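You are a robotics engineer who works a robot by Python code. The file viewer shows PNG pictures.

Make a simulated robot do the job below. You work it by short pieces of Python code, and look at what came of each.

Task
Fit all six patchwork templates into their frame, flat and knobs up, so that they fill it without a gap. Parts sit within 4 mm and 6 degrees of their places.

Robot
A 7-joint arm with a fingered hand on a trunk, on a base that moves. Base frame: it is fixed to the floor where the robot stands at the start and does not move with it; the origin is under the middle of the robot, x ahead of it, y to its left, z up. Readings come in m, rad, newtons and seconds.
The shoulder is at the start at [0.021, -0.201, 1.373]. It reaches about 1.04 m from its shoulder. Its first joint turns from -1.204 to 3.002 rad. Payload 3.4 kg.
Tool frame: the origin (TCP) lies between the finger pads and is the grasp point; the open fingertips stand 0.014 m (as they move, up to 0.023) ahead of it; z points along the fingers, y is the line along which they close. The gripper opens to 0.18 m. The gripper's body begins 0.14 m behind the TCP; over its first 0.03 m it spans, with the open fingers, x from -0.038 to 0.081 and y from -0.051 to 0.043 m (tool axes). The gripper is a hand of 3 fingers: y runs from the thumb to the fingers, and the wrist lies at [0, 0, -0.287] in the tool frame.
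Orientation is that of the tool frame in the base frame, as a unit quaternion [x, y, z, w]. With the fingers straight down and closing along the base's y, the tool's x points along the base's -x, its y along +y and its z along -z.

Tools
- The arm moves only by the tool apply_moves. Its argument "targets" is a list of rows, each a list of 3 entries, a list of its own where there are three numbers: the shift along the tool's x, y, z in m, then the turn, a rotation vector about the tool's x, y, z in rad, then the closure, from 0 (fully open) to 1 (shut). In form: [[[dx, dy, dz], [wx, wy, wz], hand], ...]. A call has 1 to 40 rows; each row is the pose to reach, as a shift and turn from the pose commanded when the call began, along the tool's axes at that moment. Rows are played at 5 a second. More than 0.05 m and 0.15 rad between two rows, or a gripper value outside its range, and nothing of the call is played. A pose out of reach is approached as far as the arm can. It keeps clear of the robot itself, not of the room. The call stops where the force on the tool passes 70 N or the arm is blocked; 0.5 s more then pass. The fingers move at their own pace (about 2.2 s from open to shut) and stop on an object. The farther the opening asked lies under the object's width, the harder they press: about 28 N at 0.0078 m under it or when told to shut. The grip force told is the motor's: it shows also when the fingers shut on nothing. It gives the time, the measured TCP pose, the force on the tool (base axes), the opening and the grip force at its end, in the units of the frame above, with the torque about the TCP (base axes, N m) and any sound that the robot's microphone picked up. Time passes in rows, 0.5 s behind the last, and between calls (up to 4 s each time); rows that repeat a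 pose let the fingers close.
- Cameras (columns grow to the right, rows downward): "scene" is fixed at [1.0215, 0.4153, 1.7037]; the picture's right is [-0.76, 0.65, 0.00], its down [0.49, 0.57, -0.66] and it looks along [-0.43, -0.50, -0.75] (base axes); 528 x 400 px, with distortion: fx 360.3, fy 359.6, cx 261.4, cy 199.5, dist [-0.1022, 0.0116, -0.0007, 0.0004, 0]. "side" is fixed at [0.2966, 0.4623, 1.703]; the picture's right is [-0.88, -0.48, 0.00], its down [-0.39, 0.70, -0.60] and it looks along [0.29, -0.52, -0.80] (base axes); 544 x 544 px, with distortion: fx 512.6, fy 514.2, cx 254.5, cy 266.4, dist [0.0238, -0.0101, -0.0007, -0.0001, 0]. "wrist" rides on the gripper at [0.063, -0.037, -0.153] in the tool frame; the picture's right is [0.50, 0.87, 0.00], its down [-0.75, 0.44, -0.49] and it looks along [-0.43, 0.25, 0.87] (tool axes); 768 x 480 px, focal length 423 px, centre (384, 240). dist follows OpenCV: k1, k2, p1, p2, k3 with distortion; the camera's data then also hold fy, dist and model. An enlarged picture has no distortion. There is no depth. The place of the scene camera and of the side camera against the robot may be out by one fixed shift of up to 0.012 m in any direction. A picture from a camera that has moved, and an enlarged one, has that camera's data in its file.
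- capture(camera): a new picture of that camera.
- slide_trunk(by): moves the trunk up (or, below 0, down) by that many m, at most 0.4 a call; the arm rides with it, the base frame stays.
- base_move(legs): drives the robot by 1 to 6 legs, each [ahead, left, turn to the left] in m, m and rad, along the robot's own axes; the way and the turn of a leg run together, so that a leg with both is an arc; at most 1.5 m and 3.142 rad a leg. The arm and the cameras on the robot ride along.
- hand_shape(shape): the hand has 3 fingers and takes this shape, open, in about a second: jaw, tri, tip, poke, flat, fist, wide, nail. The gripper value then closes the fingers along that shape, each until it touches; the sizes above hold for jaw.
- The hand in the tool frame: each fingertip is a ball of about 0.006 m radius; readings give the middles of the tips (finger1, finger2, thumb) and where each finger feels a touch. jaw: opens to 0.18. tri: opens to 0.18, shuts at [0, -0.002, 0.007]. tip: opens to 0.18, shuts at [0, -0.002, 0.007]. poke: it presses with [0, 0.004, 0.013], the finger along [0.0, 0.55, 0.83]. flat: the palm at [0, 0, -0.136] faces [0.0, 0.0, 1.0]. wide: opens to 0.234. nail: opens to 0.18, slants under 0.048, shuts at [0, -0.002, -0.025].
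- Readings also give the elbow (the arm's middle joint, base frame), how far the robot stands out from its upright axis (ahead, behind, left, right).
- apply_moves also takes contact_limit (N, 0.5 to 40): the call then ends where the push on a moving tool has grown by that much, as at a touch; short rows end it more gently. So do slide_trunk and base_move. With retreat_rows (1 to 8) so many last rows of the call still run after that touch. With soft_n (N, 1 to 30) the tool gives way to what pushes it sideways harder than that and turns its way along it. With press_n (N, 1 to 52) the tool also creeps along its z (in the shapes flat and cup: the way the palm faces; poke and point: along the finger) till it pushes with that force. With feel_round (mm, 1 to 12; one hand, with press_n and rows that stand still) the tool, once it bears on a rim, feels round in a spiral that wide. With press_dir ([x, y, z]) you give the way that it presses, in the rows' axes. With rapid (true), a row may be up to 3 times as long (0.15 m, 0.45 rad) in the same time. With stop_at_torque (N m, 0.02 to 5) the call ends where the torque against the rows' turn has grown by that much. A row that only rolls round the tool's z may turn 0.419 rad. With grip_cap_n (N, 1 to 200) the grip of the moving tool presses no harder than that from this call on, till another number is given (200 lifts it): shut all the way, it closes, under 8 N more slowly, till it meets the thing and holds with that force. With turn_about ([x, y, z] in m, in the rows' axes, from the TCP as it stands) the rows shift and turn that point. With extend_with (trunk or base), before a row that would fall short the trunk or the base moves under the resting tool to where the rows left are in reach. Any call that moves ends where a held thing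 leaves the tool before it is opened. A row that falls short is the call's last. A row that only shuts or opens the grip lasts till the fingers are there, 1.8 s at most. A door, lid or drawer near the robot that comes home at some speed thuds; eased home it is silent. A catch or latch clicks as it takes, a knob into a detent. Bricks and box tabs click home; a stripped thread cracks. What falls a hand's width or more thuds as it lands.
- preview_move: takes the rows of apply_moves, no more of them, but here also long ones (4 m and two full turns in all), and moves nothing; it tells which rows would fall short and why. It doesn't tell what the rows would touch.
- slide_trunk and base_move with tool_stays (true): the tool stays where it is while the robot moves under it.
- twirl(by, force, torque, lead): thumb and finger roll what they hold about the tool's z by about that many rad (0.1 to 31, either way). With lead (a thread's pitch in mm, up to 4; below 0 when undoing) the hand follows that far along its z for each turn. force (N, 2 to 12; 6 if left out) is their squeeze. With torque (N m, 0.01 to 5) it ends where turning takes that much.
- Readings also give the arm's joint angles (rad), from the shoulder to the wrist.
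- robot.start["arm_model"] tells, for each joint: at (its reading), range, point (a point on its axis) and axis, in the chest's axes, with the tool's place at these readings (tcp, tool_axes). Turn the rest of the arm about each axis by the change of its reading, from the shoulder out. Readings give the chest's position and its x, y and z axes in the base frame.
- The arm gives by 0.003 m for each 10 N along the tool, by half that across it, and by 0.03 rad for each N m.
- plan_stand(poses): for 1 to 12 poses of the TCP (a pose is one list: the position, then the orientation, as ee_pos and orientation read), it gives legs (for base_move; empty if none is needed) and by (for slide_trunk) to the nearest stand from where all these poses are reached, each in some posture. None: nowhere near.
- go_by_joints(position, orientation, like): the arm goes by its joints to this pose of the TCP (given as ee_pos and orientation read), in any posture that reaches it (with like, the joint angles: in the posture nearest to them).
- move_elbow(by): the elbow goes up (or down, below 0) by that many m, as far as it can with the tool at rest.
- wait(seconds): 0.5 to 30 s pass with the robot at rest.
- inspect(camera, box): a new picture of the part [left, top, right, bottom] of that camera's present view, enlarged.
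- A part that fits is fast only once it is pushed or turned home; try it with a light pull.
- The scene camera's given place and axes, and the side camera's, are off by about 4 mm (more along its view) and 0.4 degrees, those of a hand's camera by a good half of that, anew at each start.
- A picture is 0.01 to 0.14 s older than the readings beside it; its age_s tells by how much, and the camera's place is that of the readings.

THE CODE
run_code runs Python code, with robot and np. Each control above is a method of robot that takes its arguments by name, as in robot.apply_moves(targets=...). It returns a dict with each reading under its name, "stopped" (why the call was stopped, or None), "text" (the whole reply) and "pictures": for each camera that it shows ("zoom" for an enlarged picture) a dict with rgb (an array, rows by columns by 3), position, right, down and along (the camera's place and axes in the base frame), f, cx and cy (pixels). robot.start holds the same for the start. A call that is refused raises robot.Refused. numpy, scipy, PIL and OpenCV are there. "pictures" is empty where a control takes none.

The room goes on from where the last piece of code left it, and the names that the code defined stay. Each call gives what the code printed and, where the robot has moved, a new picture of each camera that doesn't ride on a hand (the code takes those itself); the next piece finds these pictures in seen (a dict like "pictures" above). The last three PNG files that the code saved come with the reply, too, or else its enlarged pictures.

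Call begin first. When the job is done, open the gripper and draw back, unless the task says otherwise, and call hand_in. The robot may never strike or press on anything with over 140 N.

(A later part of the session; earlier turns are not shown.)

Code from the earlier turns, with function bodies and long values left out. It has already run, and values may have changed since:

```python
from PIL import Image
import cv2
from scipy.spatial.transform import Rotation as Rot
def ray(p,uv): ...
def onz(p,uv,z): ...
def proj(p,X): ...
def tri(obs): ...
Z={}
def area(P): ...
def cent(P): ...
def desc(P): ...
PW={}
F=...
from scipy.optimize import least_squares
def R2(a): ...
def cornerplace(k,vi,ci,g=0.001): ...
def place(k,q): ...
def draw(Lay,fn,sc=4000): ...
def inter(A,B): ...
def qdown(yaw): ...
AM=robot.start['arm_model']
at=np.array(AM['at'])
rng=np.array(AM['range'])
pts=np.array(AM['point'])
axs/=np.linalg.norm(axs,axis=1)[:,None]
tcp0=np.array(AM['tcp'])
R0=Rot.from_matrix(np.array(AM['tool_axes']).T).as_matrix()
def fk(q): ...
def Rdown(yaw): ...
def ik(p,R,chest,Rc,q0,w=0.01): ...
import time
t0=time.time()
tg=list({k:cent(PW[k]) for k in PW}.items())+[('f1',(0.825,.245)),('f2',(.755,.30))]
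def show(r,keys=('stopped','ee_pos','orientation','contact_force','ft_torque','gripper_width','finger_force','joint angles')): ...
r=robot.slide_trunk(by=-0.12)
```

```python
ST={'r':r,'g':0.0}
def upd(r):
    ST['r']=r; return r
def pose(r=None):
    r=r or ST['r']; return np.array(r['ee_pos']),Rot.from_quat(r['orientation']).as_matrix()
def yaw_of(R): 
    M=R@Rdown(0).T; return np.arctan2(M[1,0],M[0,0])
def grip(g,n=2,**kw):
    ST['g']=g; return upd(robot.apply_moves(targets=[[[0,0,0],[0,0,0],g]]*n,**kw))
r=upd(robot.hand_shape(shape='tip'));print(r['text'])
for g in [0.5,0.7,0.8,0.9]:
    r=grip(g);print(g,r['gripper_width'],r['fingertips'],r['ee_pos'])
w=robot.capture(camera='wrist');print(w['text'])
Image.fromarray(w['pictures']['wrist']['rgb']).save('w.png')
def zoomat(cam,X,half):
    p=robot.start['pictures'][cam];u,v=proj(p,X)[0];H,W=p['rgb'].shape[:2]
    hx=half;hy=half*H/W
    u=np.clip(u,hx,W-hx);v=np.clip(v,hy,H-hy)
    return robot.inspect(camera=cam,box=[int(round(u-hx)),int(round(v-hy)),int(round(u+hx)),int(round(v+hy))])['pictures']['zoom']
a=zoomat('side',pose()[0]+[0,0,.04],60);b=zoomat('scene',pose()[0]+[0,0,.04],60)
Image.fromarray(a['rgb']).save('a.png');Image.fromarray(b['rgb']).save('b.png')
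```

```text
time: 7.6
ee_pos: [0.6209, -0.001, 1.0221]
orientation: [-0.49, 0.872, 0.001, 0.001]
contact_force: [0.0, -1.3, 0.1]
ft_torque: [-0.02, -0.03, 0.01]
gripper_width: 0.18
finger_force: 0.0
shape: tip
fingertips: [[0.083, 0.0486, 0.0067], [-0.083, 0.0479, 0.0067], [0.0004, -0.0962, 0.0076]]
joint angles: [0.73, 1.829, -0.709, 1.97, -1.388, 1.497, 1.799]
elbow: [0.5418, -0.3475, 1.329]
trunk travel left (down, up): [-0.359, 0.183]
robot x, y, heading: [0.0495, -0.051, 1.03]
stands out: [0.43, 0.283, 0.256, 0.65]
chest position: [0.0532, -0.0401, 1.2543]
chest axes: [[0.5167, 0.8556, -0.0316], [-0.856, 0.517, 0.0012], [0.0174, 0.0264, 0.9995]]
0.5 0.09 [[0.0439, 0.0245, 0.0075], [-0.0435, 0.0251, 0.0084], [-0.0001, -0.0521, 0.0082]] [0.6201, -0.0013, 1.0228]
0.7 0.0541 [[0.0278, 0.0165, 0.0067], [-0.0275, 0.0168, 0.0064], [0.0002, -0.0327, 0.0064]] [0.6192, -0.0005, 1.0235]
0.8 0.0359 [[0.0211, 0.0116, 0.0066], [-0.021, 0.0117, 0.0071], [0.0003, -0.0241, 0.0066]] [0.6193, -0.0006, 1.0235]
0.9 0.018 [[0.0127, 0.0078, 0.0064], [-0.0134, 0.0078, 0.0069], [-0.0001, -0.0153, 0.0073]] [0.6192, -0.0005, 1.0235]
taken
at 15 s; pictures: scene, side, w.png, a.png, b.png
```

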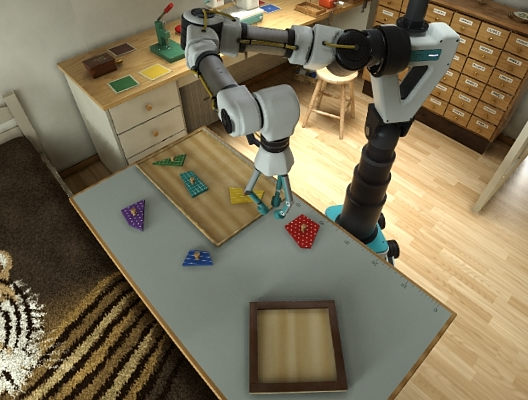

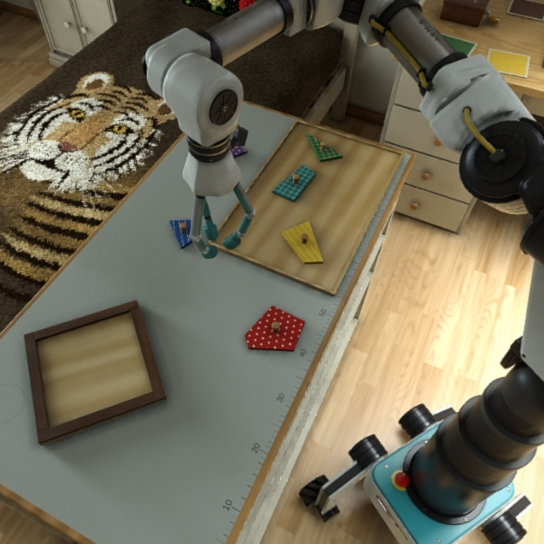

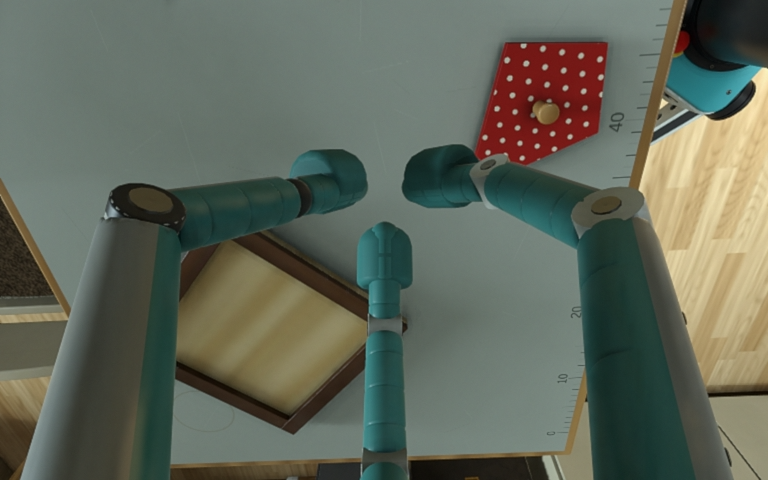

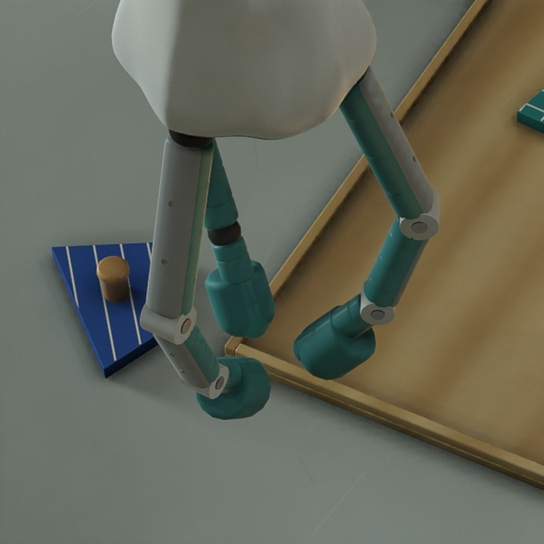

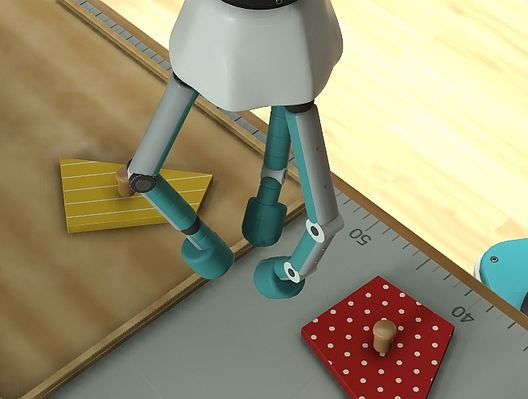

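```python
def rows_to(p,R,g=None,step=0.03,astep=0.12,hold=1,start=None):
    p0,R0_=start if start is not None else pose()
    g=ST['g'] if g is None else g
    d=R0_.T@(np.array(p)-p0); w=Rot.from_matrix(R0_.T@R).as_rotvec()
    n=int(max(1,np.ceil(np.linalg.norm(d)/step),np.ceil(np.linalg.norm(w)/astep)))
    if n>2:
        n+=2; v=np.ones(n);v[0]=v[-1]=.35;v[1]=v[-2]=.7 if n>4 else 1; s=np.cumsum(v)/v.sum()
    else: s=np.arange(1,n+1)/n
    rows=[[[float(a) for a in d*t],[float(a) for a in w*t],float(g)] for t in s]
    return rows+[rows[-1]]*hold
def goto(p,yaw,g=None,step=0.03,astep=0.12,hold=1,**kw):
    # splits big turns so that the yaw goes the unwrapped way
    p0,R0_=pose(); y0=ST['yaw']+((yaw_of(R0_)-ST['yaw']+np.pi)%(2*np.pi)-np.pi)
    m=int(np.ceil(abs(yaw-y0)/2.6)) or 1
    for i in range(1,m+1):
        pi_=p0+(np.array(p)-p0)*i/m; yi=y0+(yaw-y0)*i/m
        rows=rows_to(pi_,Rdown(yi),g,step,astep,hold)
        r=upd(robot.apply_moves(targets=rows,**kw)); ST['yaw']=yi
        if g is not None: ST['g']=g
        if r['stopped']: print('STOPPED',r['stopped']);break
    return r
def st(r=None):
    r=r or ST['r'];p,R=pose(r)
    print('p',p,'yaw %.4f'%yaw_of(R),'tilt',R[:2,2],'F',r['contact_force'],'T',r['ft_torque'],'w',r['gripper_width'],'ff',r['finger_force'],'q',np.round(r['joint angles'],2),r['stopped'] or '')
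def cap(cam='wrist'):
    w=robot.capture(camera=cam);p=w['pictures'][cam];p['tool']=pose();return p
ST['yaw']=1.03
r=goto([0.74,0.20,0.98],1.03,g=0.0);st();print(r['text'])
r=upd(robot.wait(seconds=1.0));st()
V=[cap()]
Image.fromarray(V[0]['rgb']).save('w.png')
p,R=pose();print(R.T@(V[0]['position']-p),R.T@V[0]['right'],R.T@V[0]['down'],R.T@V[0]['along'])
```

```text
p [0.7391 0.2006 0.9787] yaw 1.0338 tilt [-0.0045 -0.0002] F [-0.3, 0.5, -0.6] T [0.0, -0.03, -0.03] w 0.1799 ff 0.1 q [ 1.13  1.04 -0.76  1.27 -1.93  1.87  1.64] 
time: 18.4
ee_pos: [0.7391, 0.2006, 0.9787]
orientation: [-0.494, 0.869, 0.001, -0.002]
contact_force: [-0.3, 0.5, -0.6]
ft_torque: [0.0, -0.03, -0.03]
gripper_width: 0.1799
finger_force: 0.1
shape: tip
fingertips: [[0.0839, 0.048, 0.0071], [-0.0835, 0.0485, 0.0071], [0.0001, -0.0976, 0.0086]]
joint angles: [1.131, 1.042, -0.756, 1.272, -1.927, 1.871, 1.642]
elbow: [0.6124, -0.121, 1.1774]
joints allow a turn about the tool's z of: [1.396, -4.538]
trunk travel left (down, up): [-0.359, 0.183]
robot x, y, heading: [0.0486, -0.0514, 1.032]
stands out: [0.664, 0.284, 0.255, 0.613]
chest position: [0.0591, -0.04, 1.2525]
chest axes: [[0.5165, 0.8556, -0.0344], [-0.856, 0.517, 0.0059], [0.0228, 0.0264, 0.9994]]
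p [0.739  0.2004 0.9787] yaw 1.0338 tilt [-0.0045 -0.0002] F [-0.1, -0.4, 0.5] T [-0.02, 0.0, 0.02] w 0.1799 ff 0.1 q [ 1.13  1.04 -0.76  1.27 -1.93  1.87  1.64] 
[ 0.063  -0.0367 -0.1525] [ 0.5002  0.8659 -0.0002] [-0.7536  0.4352 -0.4926] [-0.4264  0.2465  0.8704]
at 19 s; pictures: scene, side, w.png
```

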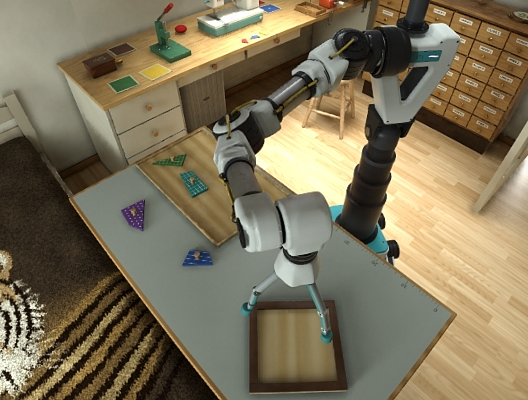

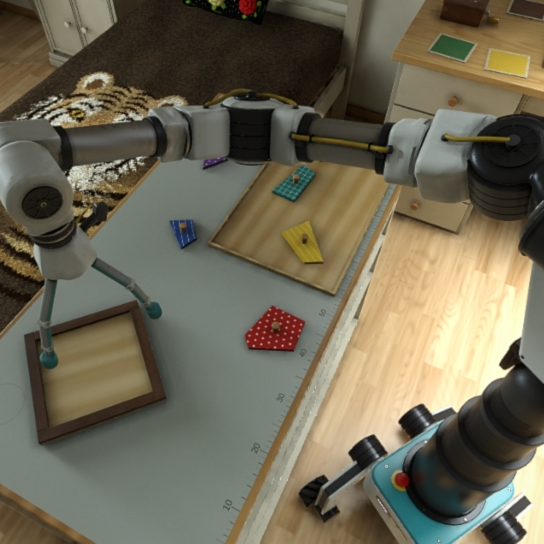

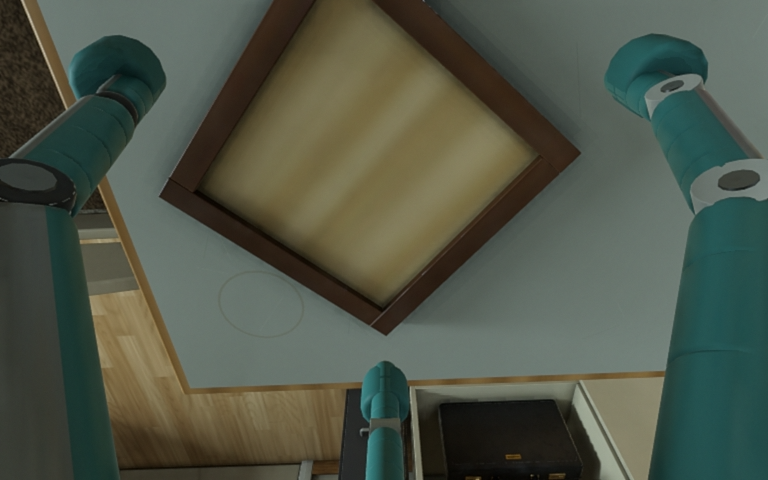

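```python
FC=np.array([0.761,0.2365])
def dirv(a): return np.array([np.cos(a),np.sin(a)])
def settle(t=0.6): return upd(robot.wait(seconds=t))
V=[]
for yaw,off,z in [(0.1,0.09,0.97),(1.0,0.09,0.96),(1.9,0.07,0.97),(2.9,0.045,0.98),(3.9,0.05,0.98),(4.9,0.08,0.96)]:
    p=np.r_[FC-off*dirv(yaw+0.524),z]
    goto(p,yaw);settle();st();V.append(cap())
def mosaic(ims,nc,fn,sc=1):
    ims=[cv2.resize(i,None,fx=sc,fy=sc,interpolation=cv2.INTER_AREA) if sc!=1 else i for i in ims]
    h=max(i.shape[0] for i in ims);w=max(i.shape[1] for i in ims);nr=-(-len(ims)//nc)
    M=np.zeros((h*nr,w*nc,3),np.uint8)
    for j,i in enumerate(ims): M[(j//nc)*h:(j//nc)*h+i.shape[0],(j%nc)*w:(j%nc)*w+i.shape[1]]=i
    Image.fromarray(M).save(fn)
mosaic([v['rgb'] for v in V],2,'a.png')
```

```text
p [0.6884 0.183  0.9702] yaw 0.0940 tilt [ 0.0022 -0.0039] F [0.7, 0.2, -1.0] T [0.04, -0.02, -0.02] w 0.1799 ff 0.1 q [ 0.99  1.09 -0.67  1.5  -1.89  1.88  2.73] 
p [0.7568 0.1484 0.9592] yaw 0.9989 tilt [0. 0.] F [-1.0, 0.1, -0.7] T [0.01, -0.02, -0.01] w 0.1799 ff 0.1 q [ 1.02  1.17 -0.72  1.33 -1.87  1.8   1.63] 
p [0.8138 0.1892 0.9709] yaw 1.9046 tilt [-0.0016  0.0012] F [0.2, -0.8, 0.1] T [0.01, -0.02, 0.01] w 0.1799 ff 0.0 q [ 1.23  1.01 -0.82  0.99 -1.98  1.81  0.55] 
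p [0.8036 0.2491 0.9815] yaw 2.8971 tilt [0.0045 0.0035] F [0.2, -0.1, -0.4] T [-0.01, -0.03, -0.02] w 0.1799 ff 0.1 q [ 1.35  0.88 -0.92  0.87 -2.    1.79 -0.42] 
p [0.7743 0.2847 0.9772] yaw -2.3817 tilt [-0.0074 -0.003 ] F [0.0, -0.6, 0.6] T [-0.03, 0.03, 0.01] w 0.1799 ff 0.0 q [ 1.39  0.82 -1.    0.86 -1.96  1.78 -1.35] 
p [0.7084 0.296  0.9612] yaw -1.3839 tilt [ 0.0059 -0.0023] F [0.4, -0.2, 0.1] T [-0.01, -0.03, 0.0] w 0.1799 ff 0.1 q [ 1.34  0.87 -1.07  1.12 -1.87  1.75 -2.13]
at 39 s; pictures: scene, side, a.png
```

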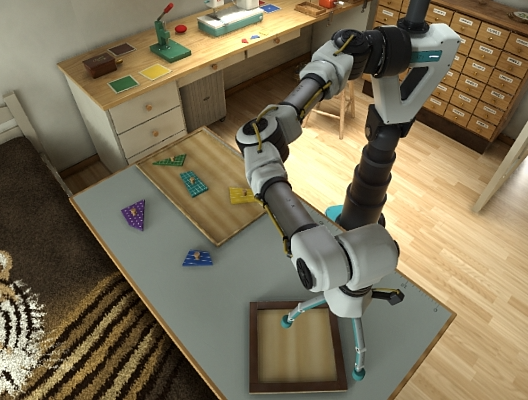

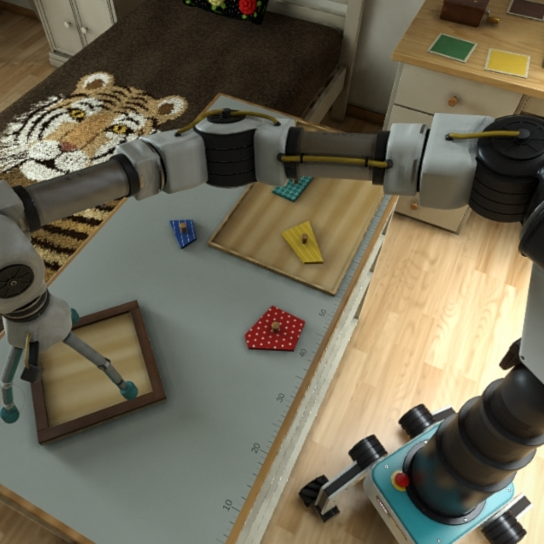

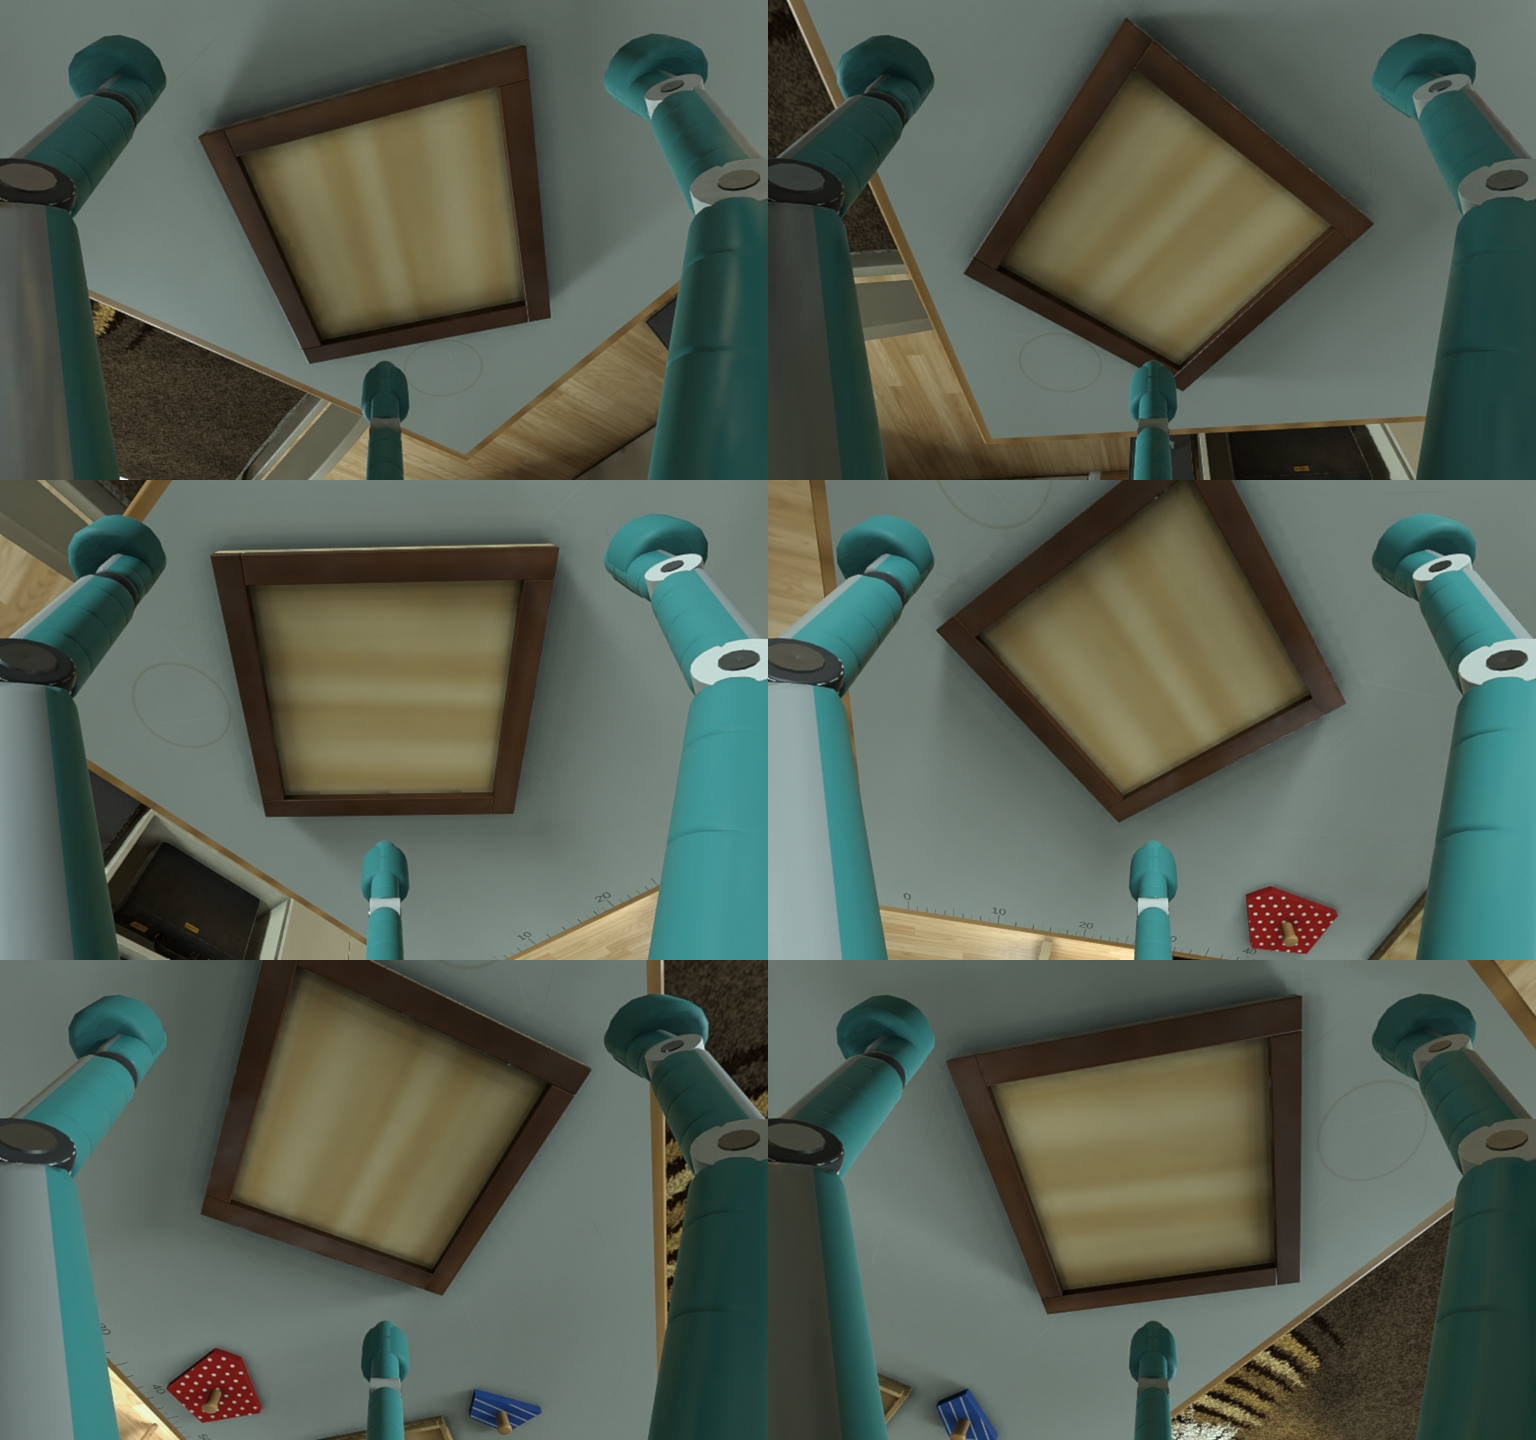

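```python
from scipy.ndimage import map_coordinates, gaussian_filter1d
CAL={'wrist':np.zeros(6),'side':np.zeros(6),'scene':np.zeros(6)}
def camname(p):
    pos=np.array(p['position'])
    if np.linalg.norm(pos-[0.2966,0.4623,1.703])<.01: return 'side'
    if np.linalg.norm(pos-[1.0215,0.4153,1.7037])<.01: return 'scene'
    return 'wrist'
def corr(p,c=None):
    c=CAL[camname(p)] if c is None else c
    A=np.array([p['right'],p['down'],p['along']]).T
    U,_,Vt=np.linalg.svd(A);A=U@Vt
    B=A@Rot.from_rotvec(c[3:6]).as_matrix()
    q=dict(p);q['position']=np.array(p['position'])+A@c[:3];q['right'],q['down'],q['along']=B.T
    return q
def sample(img,uv):
    return np.stack([map_coordinates(img[...,c],[uv[...,1],uv[...,0]],order=1,mode='nearest') for c in range(3)],-1)
PXO=0.0
def find_edge(p,A,B,rad,n=20,t0=.08,t1=.92,minq=4,score=None,sig=0.8):
    """A,B 3D ends (corrected camera p). returns list of (t,uv,strength)"""
    if 'fl' not in p: p['fl']=p['rgb'].astype(np.float32)
    img=p['fl'];H,W=img.shape[:2]
    ts=np.linspace(t0,t1,n);X=A+(B-A)*ts[:,None];uv=proj(p,X);uv2=proj(p,X+(B-A)*1e-3)
    tg=uv2-uv;tg/=np.linalg.norm(tg,axis=1)[:,None];nr=np.c_[-tg[:,1],tg[:,0]]
    s=np.arange(-rad-2,rad+2.01,.25);out=[]
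    for i in range(n):
        if not(rad+3<uv[i,0]<W-rad-4 and rad+3<uv[i,1]<H-rad-4): continue
        g=uv[i]+s[:,None,None]*nr[i]+np.arange(-2,2.1,1)[None,:,None]*tg[i]
        pr=sample(img,g).mean(1)
        if score is None:
            d=np.linalg.norm(gaussian_filter1d(pr,sig*4,axis=0,order=1),axis=1)*4
        else: d=score(pr,s)
        d2=d.copy();d2[np.abs(s)>rad]=0;j=int(d2.argmax())
        if d2[j]<minq or abs(s[j])>rad-.3: continue
        den=d[j-1]-2*d[j]+d[j+1];o=0.5*(d[j-1]-d[j+1])/den if den<0 else 0
        out.append((ts[i],uv[i]+(s[j]+o*.25)*nr[i],d[j]))
    return out
def linres(p,A,B,uv):
    # signed pixel distance of uv from the projected line AB (no distortion)
    a,b=proj(p,np.array([A,B]));t=(b-a)/np.linalg.norm(b-a)
    return (uv-a)@np.array([-t[1],t[0]])
def frame_edges(f):
    cx,cy,th,zt,ax,ay,bx,by,zf=f;E={}
    for nm,(hx,hy),z in [('in',(ax,ay),zt),('out',(bx,by),zt),('fl',(ax,ay),zf)]:
        C=np.array([[-hx,-hy],[hx,-hy],[hx,hy],[-hx,hy]])@R2(th).T+[cx,cy]
        for i in range(4):E[nm,i]=(np.r_[C[i],z],np.r_[C[(i+1)%4],z])
    return E
def facing(p,A,B):
    e=B-A;n=np.array([e[1],-e[0]]);n/=np.linalg.norm(n)   # outward normal of CCW polygon
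    d=p['position']-(A+B)/2
    return n@d[:2]/d[2]
e=F[3]-F[2];FR=np.array([*F.mean(0),np.arctan2(e[1],e[0]),0.837,.09,.09,.11,.11,0.827])
def frame_obs(p,f,rad):
    O=[]
    for key,(A,B) in frame_edges(f).items():
        fa=facing(p,A,B)
        ok={'out':fa<-0.03,'in':fa>0.03,'fl':fa<-0.1}[key[0]]
        if not ok: continue
        o=find_edge(p,A,B,rad,n=16)
        if len(o)>3:O.append((key,np.array([x[1] for x in o])))
    return O
PIC=V+[Z['side_frame'],Z['scene_frame']]
for it,rad in enumerate([9,5,3,2.5]):
    OB=[frame_obs(corr(p),FR,rad) for p in PIC]
    def res(x):
        f=x[:9];c={'wrist':x[9:15],'side':x[15:21],'scene':x[21:27]};E=frame_edges(f);out=[]
        for p,O in zip(PIC,OB):
            q=corr(p,c[camname(p)])
            for key,uv in O: out.append(linres(q,*E[key],uv))
        out.append(x[9:12]/.002);out.append(x[12:15]/.004)
        for o in (15,21):out.append(x[o:o+3]/.008);out.append(x[o+3:o+6]/.007)
        return np.concatenate(out)
    s=least_squares(res,np.r_[FR,CAL['wrist'],CAL['side'],CAL['scene']],loss='soft_l1',f_scale=.5,x_scale=.001)
    FR=s.x[:9];CAL={'wrist':s.x[9:15],'side':s.x[15:21],'scene':s.x[21:27]}
    print(rad,np.median(np.abs(s.fun)),np.std(s.fun),FR)
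print(CAL)
E=frame_edges(FR)
for p,O in zip(PIC,OB): print(camname(p),[(k,round(float(np.median(linres(corr(p),*E[k],uv))),2)) for k,uv in O])
```

```text
9 0.46531043134774003 1.4982557907511291 [ 0.755   0.2379 -0.6896  0.8258  0.0936  0.0946  0.1143  0.1145  0.8191]
5 0.39537995634120493 1.096496630674279 [ 0.7542  0.2383 -0.6894  0.8359  0.0926  0.0928  0.112   0.1119  0.8286]
3 0.2638394147535238 0.7748122460485859 [ 0.7542  0.2383 -0.6885  0.835   0.0928  0.0928  0.1125  0.1124  0.8282]
2.5 0.2347955370053963 0.6719990905983496 [ 0.7543  0.2383 -0.6815  0.8315  0.0934  0.0934  0.1134  0.1133  0.8249]
{'wrist': array([-0.0018, -0.0026, -0.0013, -0.0022,  0.0032, -0.0112]), 'side': array([ 0.0199, -0.0005, -0.0243,  0.0012, -0.0082, -0.0116]), 'scene': array([ 0.0038, -0.0051, -0.0184,  0.0012, -0.0026, -0.008 ])}
wrist [(('in', 0), 0.5), (('out', 1), 0.08), (('out', 2), -0.37), (('out', 3), -0.8), (('fl', 1), 0.72), (('fl', 2), -0.45)]
wrist [(('in', 0), -0.15), (('in', 1), -1.46), (('out', 2), -0.14), (('out', 3), 0.33), (('fl', 2), -0.18), (('fl', 3), 0.46)]
wrist [(('in', 1), 0.05), (('out', 0), -0.14), (('out', 2), 0.65), (('out', 3), 0.01), (('fl', 0), -0.36), (('fl', 2), 0.52), (('fl', 3), -0.0)]
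wrist [(('out', 0), 1.06), (('out', 1), 0.6), (('out', 2), -1.05), (('out', 3), -0.16), (('fl', 0), 1.09), (('fl', 3), -0.16)]
wrist [(('in', 2), -0.1), (('out', 0), -0.1), (('out', 1), -2.63), (('fl', 0), -0.17), (('fl', 1), -2.39)]
wrist [(('in', 3), 0.16), (('out', 0), -0.07), (('out', 1), 0.1), (('out', 2), 0.18), (('fl', 0), -0.28), (('fl', 1), 0.25), (('fl', 2), 0.33)]
side [(('in', 0), 0.03), (('in', 3), -0.03), (('out', 1), -0.01), (('out', 2), 0.04), (('fl', 1), 0.0), (('fl', 2), -0.02)]
scene [(('in', 2), -0.05), (('out', 0), 0.01), (('out', 3), 0.02), (('fl', 0), -0.11), (('fl', 3), -0.02)]
at 39 s; pictures: none, as the robot has not moved
```

```python
def overlay(p,segs,pts=None,sc=1):
    im=cv2.resize(p['rgb'],None,fx=sc,fy=sc,interpolation=cv2.INTER_CUBIC) if sc!=1 else p['rgb'].copy()
    im=np.ascontiguousarray(im)
    for A,B in segs:
        a,b=((proj(p,np.array([A,B]))+.5)*sc-.5)
        cv2.line(im,tuple((a*16).astype(int)),tuple((b*16).astype(int)),(255,255,0),1,cv2.LINE_AA,4)
    if pts is not None:
        for u in pts: cv2.circle(im,tuple((((u+.5)*sc-.5)*16).astype(int)),24,(255,0,255),-1,cv2.LINE_AA,4)
    return im
# hand-picked outer top corners
oc=[[(199,136),(526,45),(550,318),(304,349)],None]
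ims=[]
for p,O in zip(PIC[:6],OB):
    q=corr(p);ims.append(overlay(q,[E[k] for k in E if k[0]!='fl'],np.vstack([uv for k,uv in O])))
mosaic(ims,2,'a.png')
```

```text
at 39 s; pictures: a.png
```

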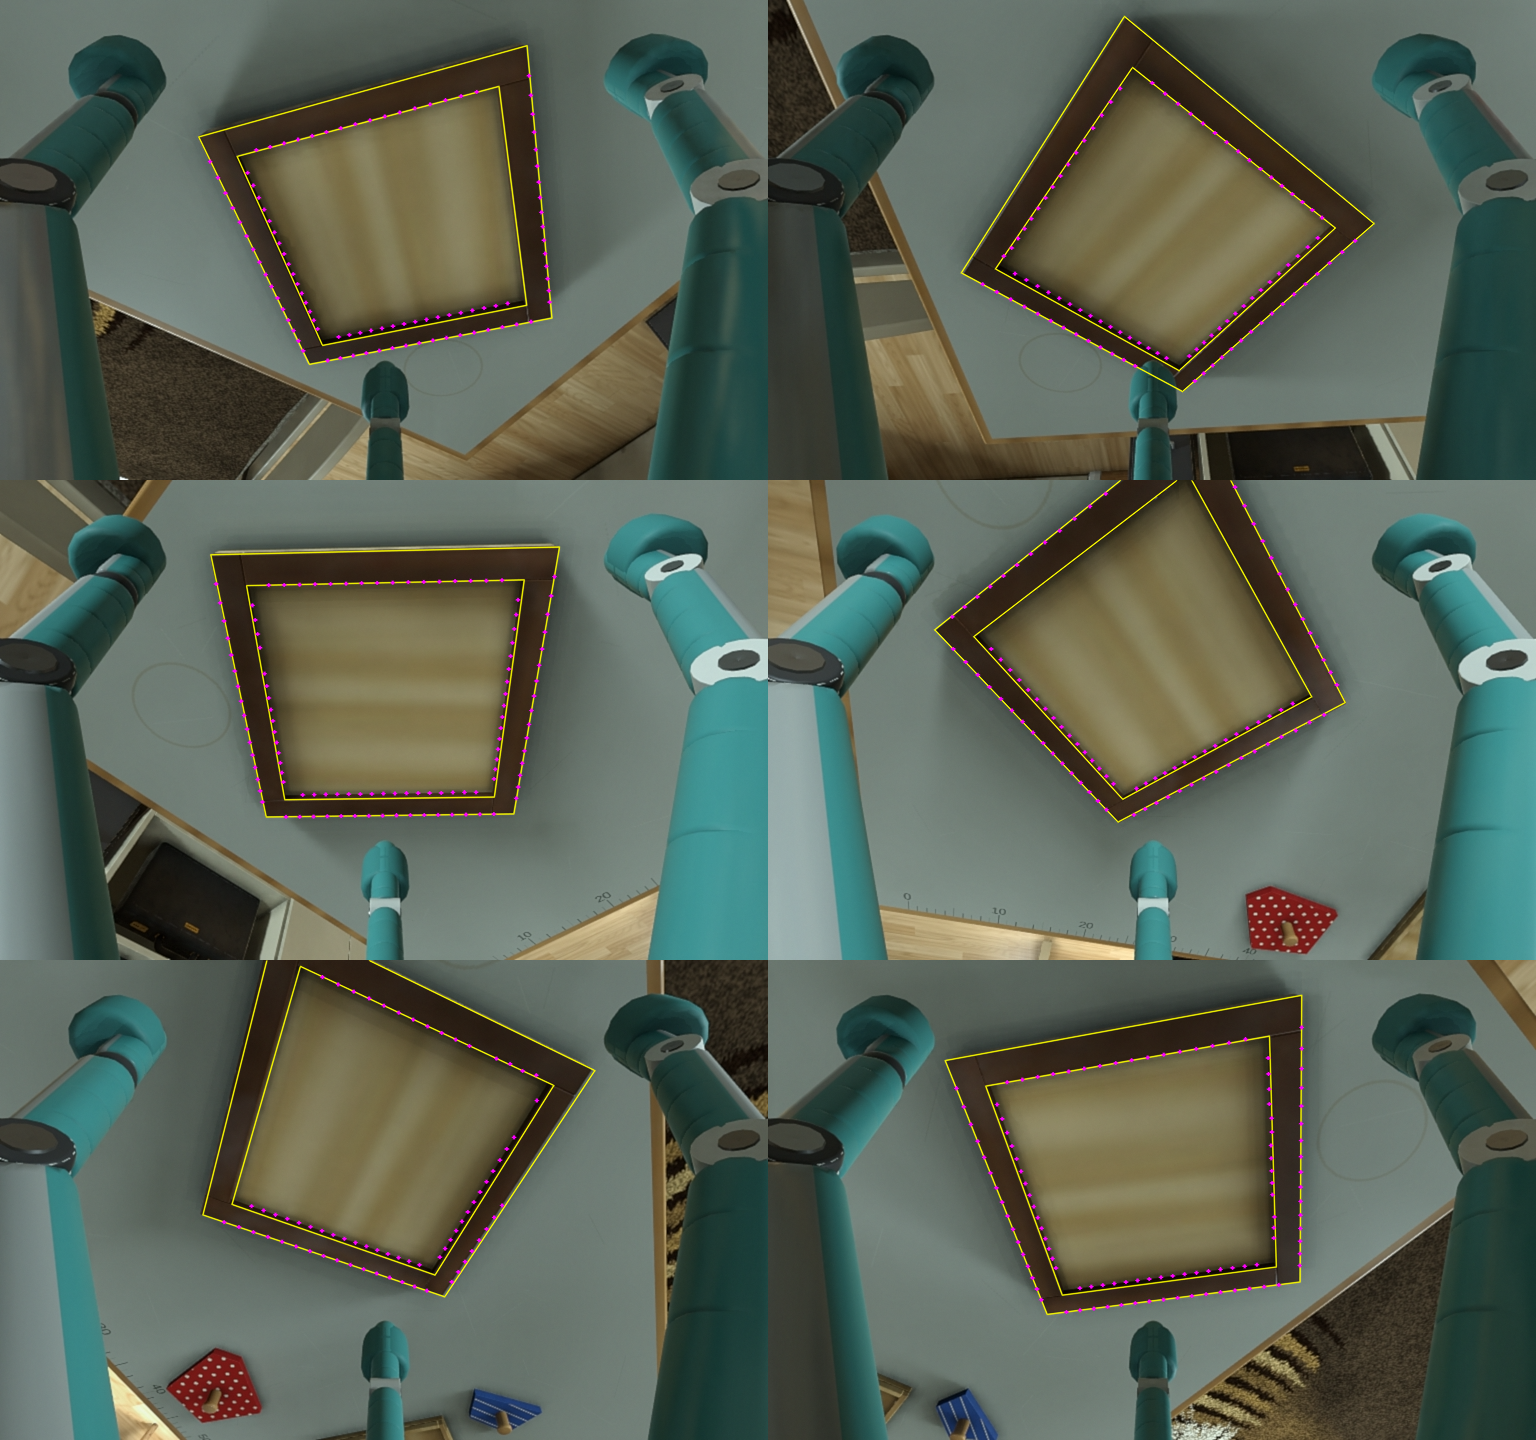

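```python
for xy,yaw,z in [((0.70,0.30),3.6,1.08),((0.62,0.10),1.0,1.05),((0.60,0.22),0.1,0.92),((0.74,0.06),1.0,0.91),((0.755,0.17),1.0,0.90)]:
    goto(np.r_[xy,z],yaw);settle();st();V.append(cap())
mosaic([v['rgb'] for v in V[6:]],2,'a.png',.6)
goto([0.756,0.238,0.90],1.0,g=0.0);grip(0.9,3)
goto([0.756,0.238,0.86],1.0);settle();st()
```

```text
p [0.699  0.3003 1.0799] yaw -2.6793 tilt [-0.0039 -0.0009] F [-0.5, 0.7, -0.8] T [-0.02, 0.02, 0.0] w 0.1799 ff 0.0 q [ 1.59  0.84 -1.16  1.06 -1.78  1.91 -0.82] 
p [0.621  0.0977 1.0518] yaw 1.0033 tilt [-0.0078 -0.0066] F [0.5, 0.6, 0.2] T [-0.01, -0.01, 0.01] w 0.1799 ff 0.1 q [ 1.36  1.4  -1.07  1.82 -1.55  1.84  2.  ] 
p [0.5997 0.2215 0.9206] yaw 0.0960 tilt [0.0039 0.0022] F [0.9, -0.5, -0.3] T [-0.01, 0.01, 0.05] w 0.1799 ff 0.1 q [ 1.23  1.1  -1.2   1.64 -1.74  1.62  3.01] 
p [0.741  0.0601 0.9071] yaw 0.9989 tilt [-0.0091  0.0041] F [0.8, -0.6, 0.0] T [0.0, -0.03, -0.01] w 0.1799 ff 0.1 q [ 1.11  1.46 -1.18  1.5  -1.62  1.48  1.64] 
p [0.755  0.1708 0.9022] yaw 0.9989 tilt [ 0.0081 -0.0024] F [-0.5, 0.1, 0.1] T [0.02, -0.03, 0.01] w 0.1799 ff 0.0 q [ 1.25  1.17 -1.22  1.27 -1.72  1.55  1.67] 
p [0.7589 0.2385 0.8591] yaw 0.9989 tilt [-0.001   0.0018] F [0.4, 0.1, -0.7] T [0.01, 0.05, 0.01] w 0.0171 ff 0.0 q [ 1.24  0.98 -1.23  1.04 -1.77  1.5   1.64]
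at 65 s; pictures: scene, side, a.png
```

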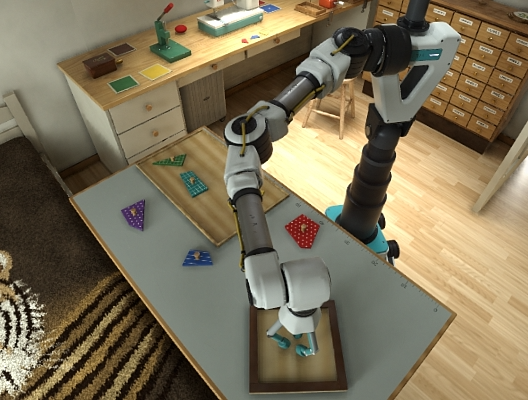

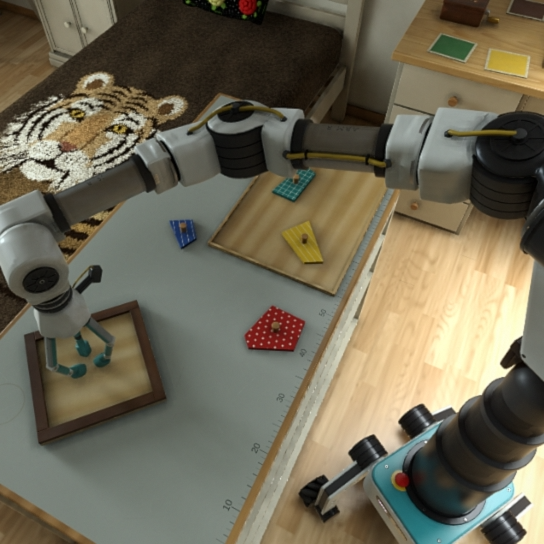

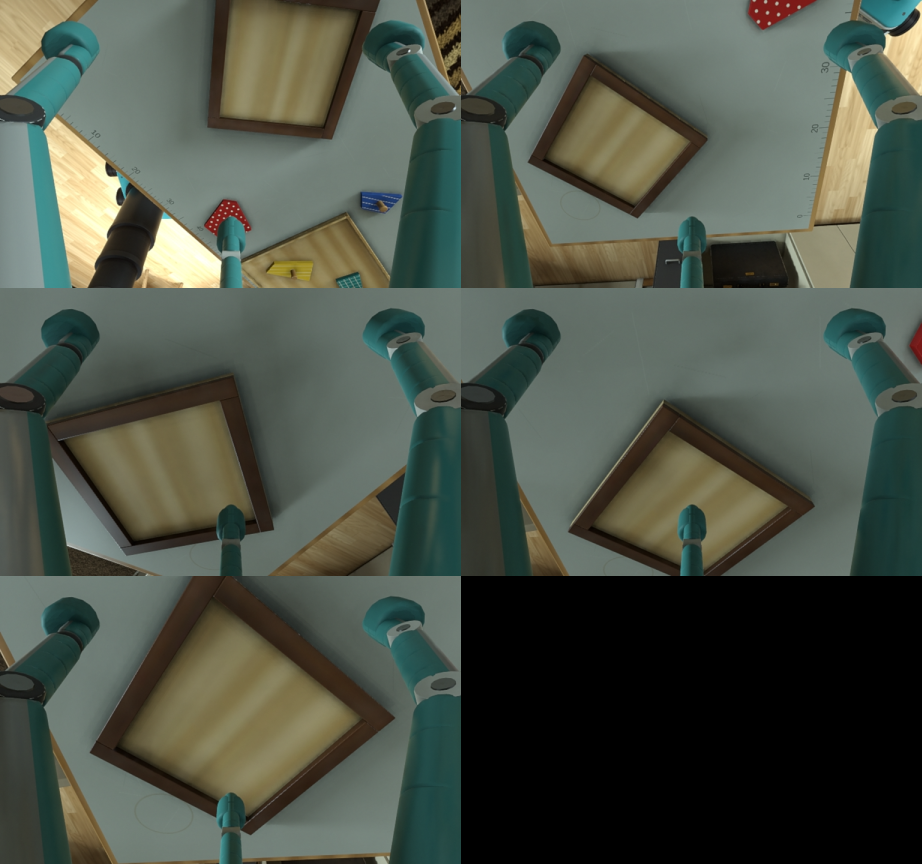

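```python
def rel(dw,dyaw=0,n=None,step=0.003,hold=1,g=None,**kw):
    # shift dw in base axes, turn dyaw about base z
    p,R=pose();g=ST['g'] if g is None else g
    d=R.T@np.array(dw,float);w=R.T@np.array([0,0,dyaw])
    n=n or int(max(1,np.ceil(np.linalg.norm(d)/step),np.ceil(abs(dyaw)/.1)))
    rows=[[[float(a) for a in d*t],[float(a) for a in w*t],float(g)] for t in np.arange(1,n+1)/n]
    ST['yaw']+=dyaw;ST['g']=g
    return upd(robot.apply_moves(targets=rows+[rows[-1]]*hold,**kw))
r=rel([0,0,-0.03],step=0.001,hold=0,contact_limit=2.5);print(r['text'])
r=settle(1.0);st()
T0=cap();Ts=zoomat('side',pose()[0],45)
r=rel([0,0,0.03],step=0.01);st()
Image.fromarray(Ts['rgb']).save('a.png');Image.fromarray(T0['rgb']).save('w.png')
```

```text
time: 68.8
ee_pos: [0.7575, 0.2412, 0.8439]
orientation: [-0.479, 0.878, 0.001, 0.0]
contact_force: [-0.9, 0.6, 0.7]
ft_torque: [0.0, 0.0, 0.0]
gripper_width: 0.0191
finger_force: 0.0
shape: tip
fingertips: [[0.0129, 0.008, 0.0064], [-0.0123, 0.0084, 0.0069], [0.0004, -0.0154, 0.007]]
joint angles: [1.22, 0.965, -1.229, 1.028, -1.772, 1.477, 1.634]
elbow: [0.6072, -0.0824, 1.1752]
joints allow a turn about the tool's z of: [1.396, -4.538]
trunk travel left (down, up): [-0.363, 0.18]
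robot x, y, heading: [0.0485, -0.0515, 1.032]
stands out: [0.678, 0.284, 0.255, 0.593]
chest position: [0.0585, -0.0413, 1.2574]
chest axes: [[0.5166, 0.8556, -0.0327], [-0.8559, 0.517, 0.0057], [0.0218, 0.025, 0.9994]]
stopped in row 19: the force on the tool changed by as much as was asked; the commanded pose now lies on the row's line, as far along as the tool got
p [0.7576 0.2411 0.8442] yaw 0.9989 tilt [-0.001   0.0018] F [0.6, 0.3, 0.3] T [-0.02, -0.01, -0.02] w 0.0177 ff 0.0 q [ 1.22  0.96 -1.23  1.03 -1.77  1.48  1.63] 
p [0.7586 0.2385 0.8737] yaw 0.9989 tilt [-0.001   0.0018] F [-0.2, -0.2, 0.0] T [-0.01, 0.01, 0.0] w 0.0177 ff 0.2 q [ 1.26  0.98 -1.22  1.06 -1.77  1.53  1.64]
at 71 s; pictures: scene, side, a.png, w.png
```

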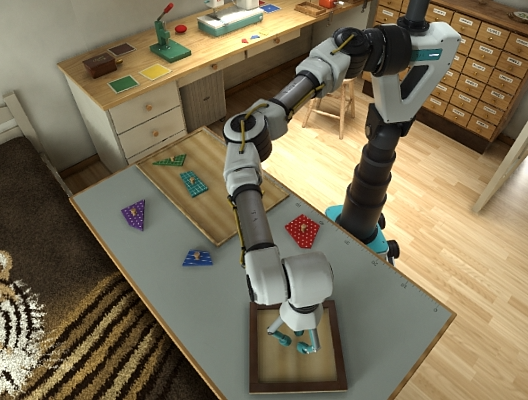

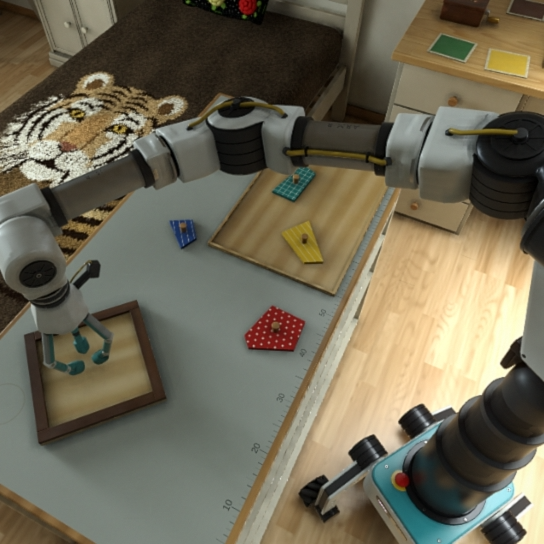

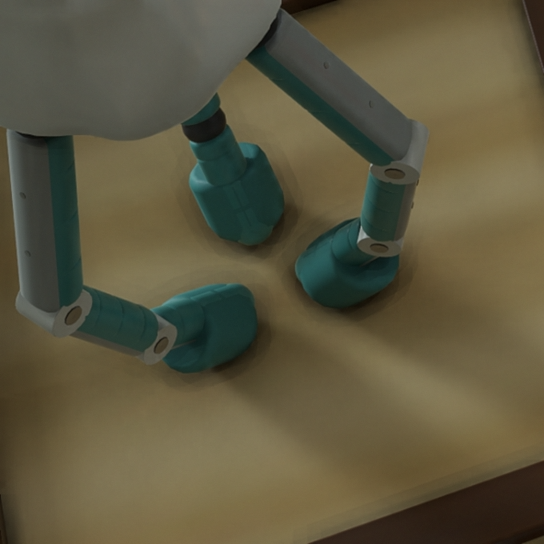

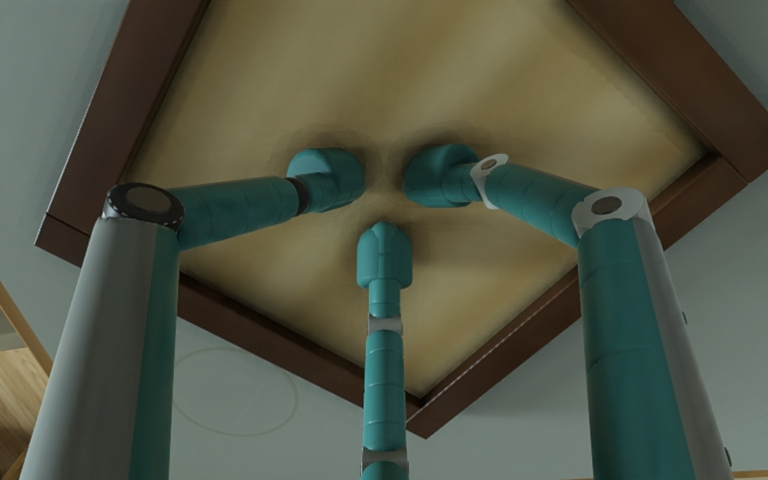

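```python
V.append(T0)
PIC=V+[Z['side_frame'],Z['scene_frame']]
NV=len(V);DV=np.zeros((NV,6))
FR=np.array([0.7545,0.2383,-0.69,0.837,.0915,.0915,.1115,.1115,0.830])
CAL={'wrist':np.zeros(6),'side':np.zeros(6),'scene':np.zeros(6)}
def dev(p,d):
    q=dict(p);t=p['tool'][0];Rm=Rot.from_rotvec(d[3:]).as_matrix()
    q['position']=t+d[:3]+Rm@(p['position']-t)
    for k in ('right','down','along'):q[k]=Rm@p[k]
    return q
def camk(i,c,D):
    p=PIC[i];q=corr(p,c[camname(p)])
    return dev(q,D[i]) if i<NV else q
# first bring the fixed cameras onto the model with the hand-picked corners
for nm,p,uv in [('side',Z['side_frame'],[(383,61),(42,165),(86,490),(471,358)]),('scene',Z['scene_frame'],[(88,40),(86,362),(428,357),(377,36)])]:
    E=frame_edges(FR);C=np.array([E['out',i][0] for i in (1,2,3,0)])
    CAL[nm]=least_squares(lambda c:np.r_[(proj(corr(p,c),C)-uv).ravel(),c[:3]/.008,c[3:]/.007],np.zeros(6),x_scale=.001).x
for it,rad in enumerate([7,5,3,2.5,2]):
    OB=[frame_obs(camk(i,CAL,DV),FR,rad) for i in range(len(PIC))]
    def res(x):
        f=x[:9];c={'wrist':x[9:15],'side':x[15:21],'scene':x[21:27]};D=x[27:].reshape(-1,6);E=frame_edges(f);out=[]
        for i,O in enumerate(OB):
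            q=camk(i,c,D)
            for key,uv in O: out.append(linres(q,*E[key],uv))
        out.append(x[9:12]/.002*.5);out.append(x[12:15]/.004*.5)
        for o in (15,21):out.append(x[o:o+3]/.008*.5);out.append(x[o+3:o+6]/.007*.5)
        out.append((D/[.001,.001,.001,.003,.003,.003]).ravel()*.5)
        return np.concatenate(out)
    s=least_squares(res,np.r_[FR,CAL['wrist'],CAL['side'],CAL['scene'],DV.ravel()],loss='soft_l1',f_scale=.5,x_scale=.001,max_nfev=15)
    FR=s.x[:9];CAL={'wrist':s.x[9:15],'side':s.x[15:21],'scene':s.x[21:27]};DV=s.x[27:].reshape(-1,6)
    print(rad,np.median(np.abs(s.fun)),np.std(s.fun),FR)
print(CAL);print(DV*1000)
E=frame_edges(FR)
for i,O in enumerate(OB): print([(k,round(float(np.median(linres(camk(i,CAL,DV),*E[k],uv))),2)) for k,uv in O])
```

```text
7 0.11976815694172681 1.1298414088866489 [ 0.7539  0.2386 -0.6941  0.8413  0.0909  0.091   0.1096  0.1097  0.834 ]
5 0.11671306075789661 0.7004987590985031 [ 0.7539  0.2387 -0.6942  0.8414  0.091   0.091   0.1096  0.1097  0.8339]
3 0.10581853575545311 0.3828733288586852 [ 0.7538  0.2386 -0.6944  0.8411  0.0909  0.0909  0.1096  0.1098  0.8339]
2.5 0.10495422804491103 0.33943285984588595 [ 0.7538  0.2386 -0.6944  0.841   0.0909  0.0909  0.1097  0.1099  0.8339]
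2 0.0896074978031702 0.24136773137835807 [ 0.7539  0.2386 -0.6945  0.8408  0.0908  0.0908  0.1097  0.1099  0.8339]
{'wrist': array([ 0.0005,  0.001 ,  0.0006, -0.0026, -0.0025,  0.0006]), 'side': array([ 0.0068,  0.001 , -0.0055, -0.0009, -0.0016, -0.0013]), 'scene': array([0.0073, 0.0036, 0.0004, 0.0068, 0.0017, 0.0036])}
[[-0.275   0.7076 -0.216   1.774  -2.7442  0.0354]
 [ 0.3981 -0.0538  1.2046  0.5211  0.0804  0.2472]
 [-0.3801  0.6027  0.0021 -0.0024  1.0031  0.399 ]
 [-0.4047  2.2217 -0.717  -0.3317 -0.7618  0.2783]
 [ 1.0189 -0.1659 -0.4445 -2.9555  3.6505 -0.0843]
 [-0.5455 -0.5821  0.782   1.04    2.515   0.0973]
 [ 0.4217 -0.3008 -0.4329 -0.0194 -0.6218 -1.006 ]
 [-0.1775 -0.4138  1.6749 -2.1229  0.1795  0.9342]
 [ 1.7799  0.4165 -0.9941  2.0863 -2.1042  0.648 ]
 [ 0.4476 -0.6399 -0.4651 -0.9651  0.2296 -0.0915]
 [-0.3197 -0.6614 -0.1135 -1.5754  1.1998 -0.9462]
 [-0.876   0.002   0.7152 -1.0843 -2.9135 -1.7572]]
[(('in', 0), -0.02), (('out', 1), -0.15), (('out', 2), -0.07), (('out', 3), -0.01), (('fl', 1), 0.14), (('fl', 2), 0.09)]
[(('in', 0), 0.03), (('in', 1), -0.03), (('out', 2), -0.09), (('out', 3), 0.04), (('fl', 2), 0.1), (('fl', 3), -0.1)]
[(('in', 1), -0.0), (('out', 0), 0.1), (('out', 2), 0.04), (('out', 3), 0.07), (('fl', 0), -0.09), (('fl', 2), -0.07), (('fl', 3), -0.07)]
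[(('out', 0), -0.12), (('out', 1), 0.04), (('out', 2), -0.05), (('out', 3), 0.11), (('fl', 0), 0.09), (('fl', 3), -0.04)]
[(('in', 2), -0.13), (('out', 0), -0.09), (('out', 1), 0.06), (('out', 3), -0.16), (('fl', 0), -0.02), (('fl', 1), 0.1), (('fl', 3), 0.97)]
[(('in', 3), 0.0), (('out', 0), 0.01), (('out', 1), -0.0), (('out', 2), -0.14), (('fl', 0), -0.08), (('fl', 1), 0.09), (('fl', 2), -0.01)]
[(('out', 0), 0.03), (('out', 1), -0.04), (('out', 3), 0.05), (('fl', 0), 0.0), (('fl', 1), 0.05)]
[(('in', 0), 0.06), (('out', 1), -0.42), (('out', 2), -0.05), (('out', 3), 0.1), (('fl', 1), 0.24), (('fl', 2), 0.14), (('fl', 3), -0.18)]
[(('in', 0), -0.09), (('in', 3), 0.08), (('out', 1), -0.1), (('out', 2), -0.09), (('fl', 1), 0.17), (('fl', 2), 0.0)]
[(('in', 0), 0.0), (('in', 1), -0.01), (('out', 2), -0.04), (('out', 3), 0.04), (('fl', 2), 0.04), (('fl', 3), -0.05)]
[(('in', 0), 0.01), (('out', 1), -0.3), (('out', 2), -0.03), (('out', 3), 0.03), (('fl', 2), 0.09), (('fl', 3), -0.15)]
[(('out', 0), 0.45), (('out', 1), -0.29), (('out', 2), 0.12), (('out', 3), 0.07), (('fl', 0), -0.18), (('fl', 1), 0.09), (('fl', 2), 0.01), (('fl', 3), -0.19)]
[(('in', 0), 0.04), (('in', 3), -0.03), (('out', 1), 0.1), (('out', 2), 0.07), (('fl', 1), -0.12), (('fl', 2), -0.05)]
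[(('in', 2), -0.05), (('out', 0), -0.05), (('out', 3), 0.32), (('fl', 0), -0.07), (('fl', 3), -0.3)]
at 71 s; pictures: none, as the robot has not moved
```

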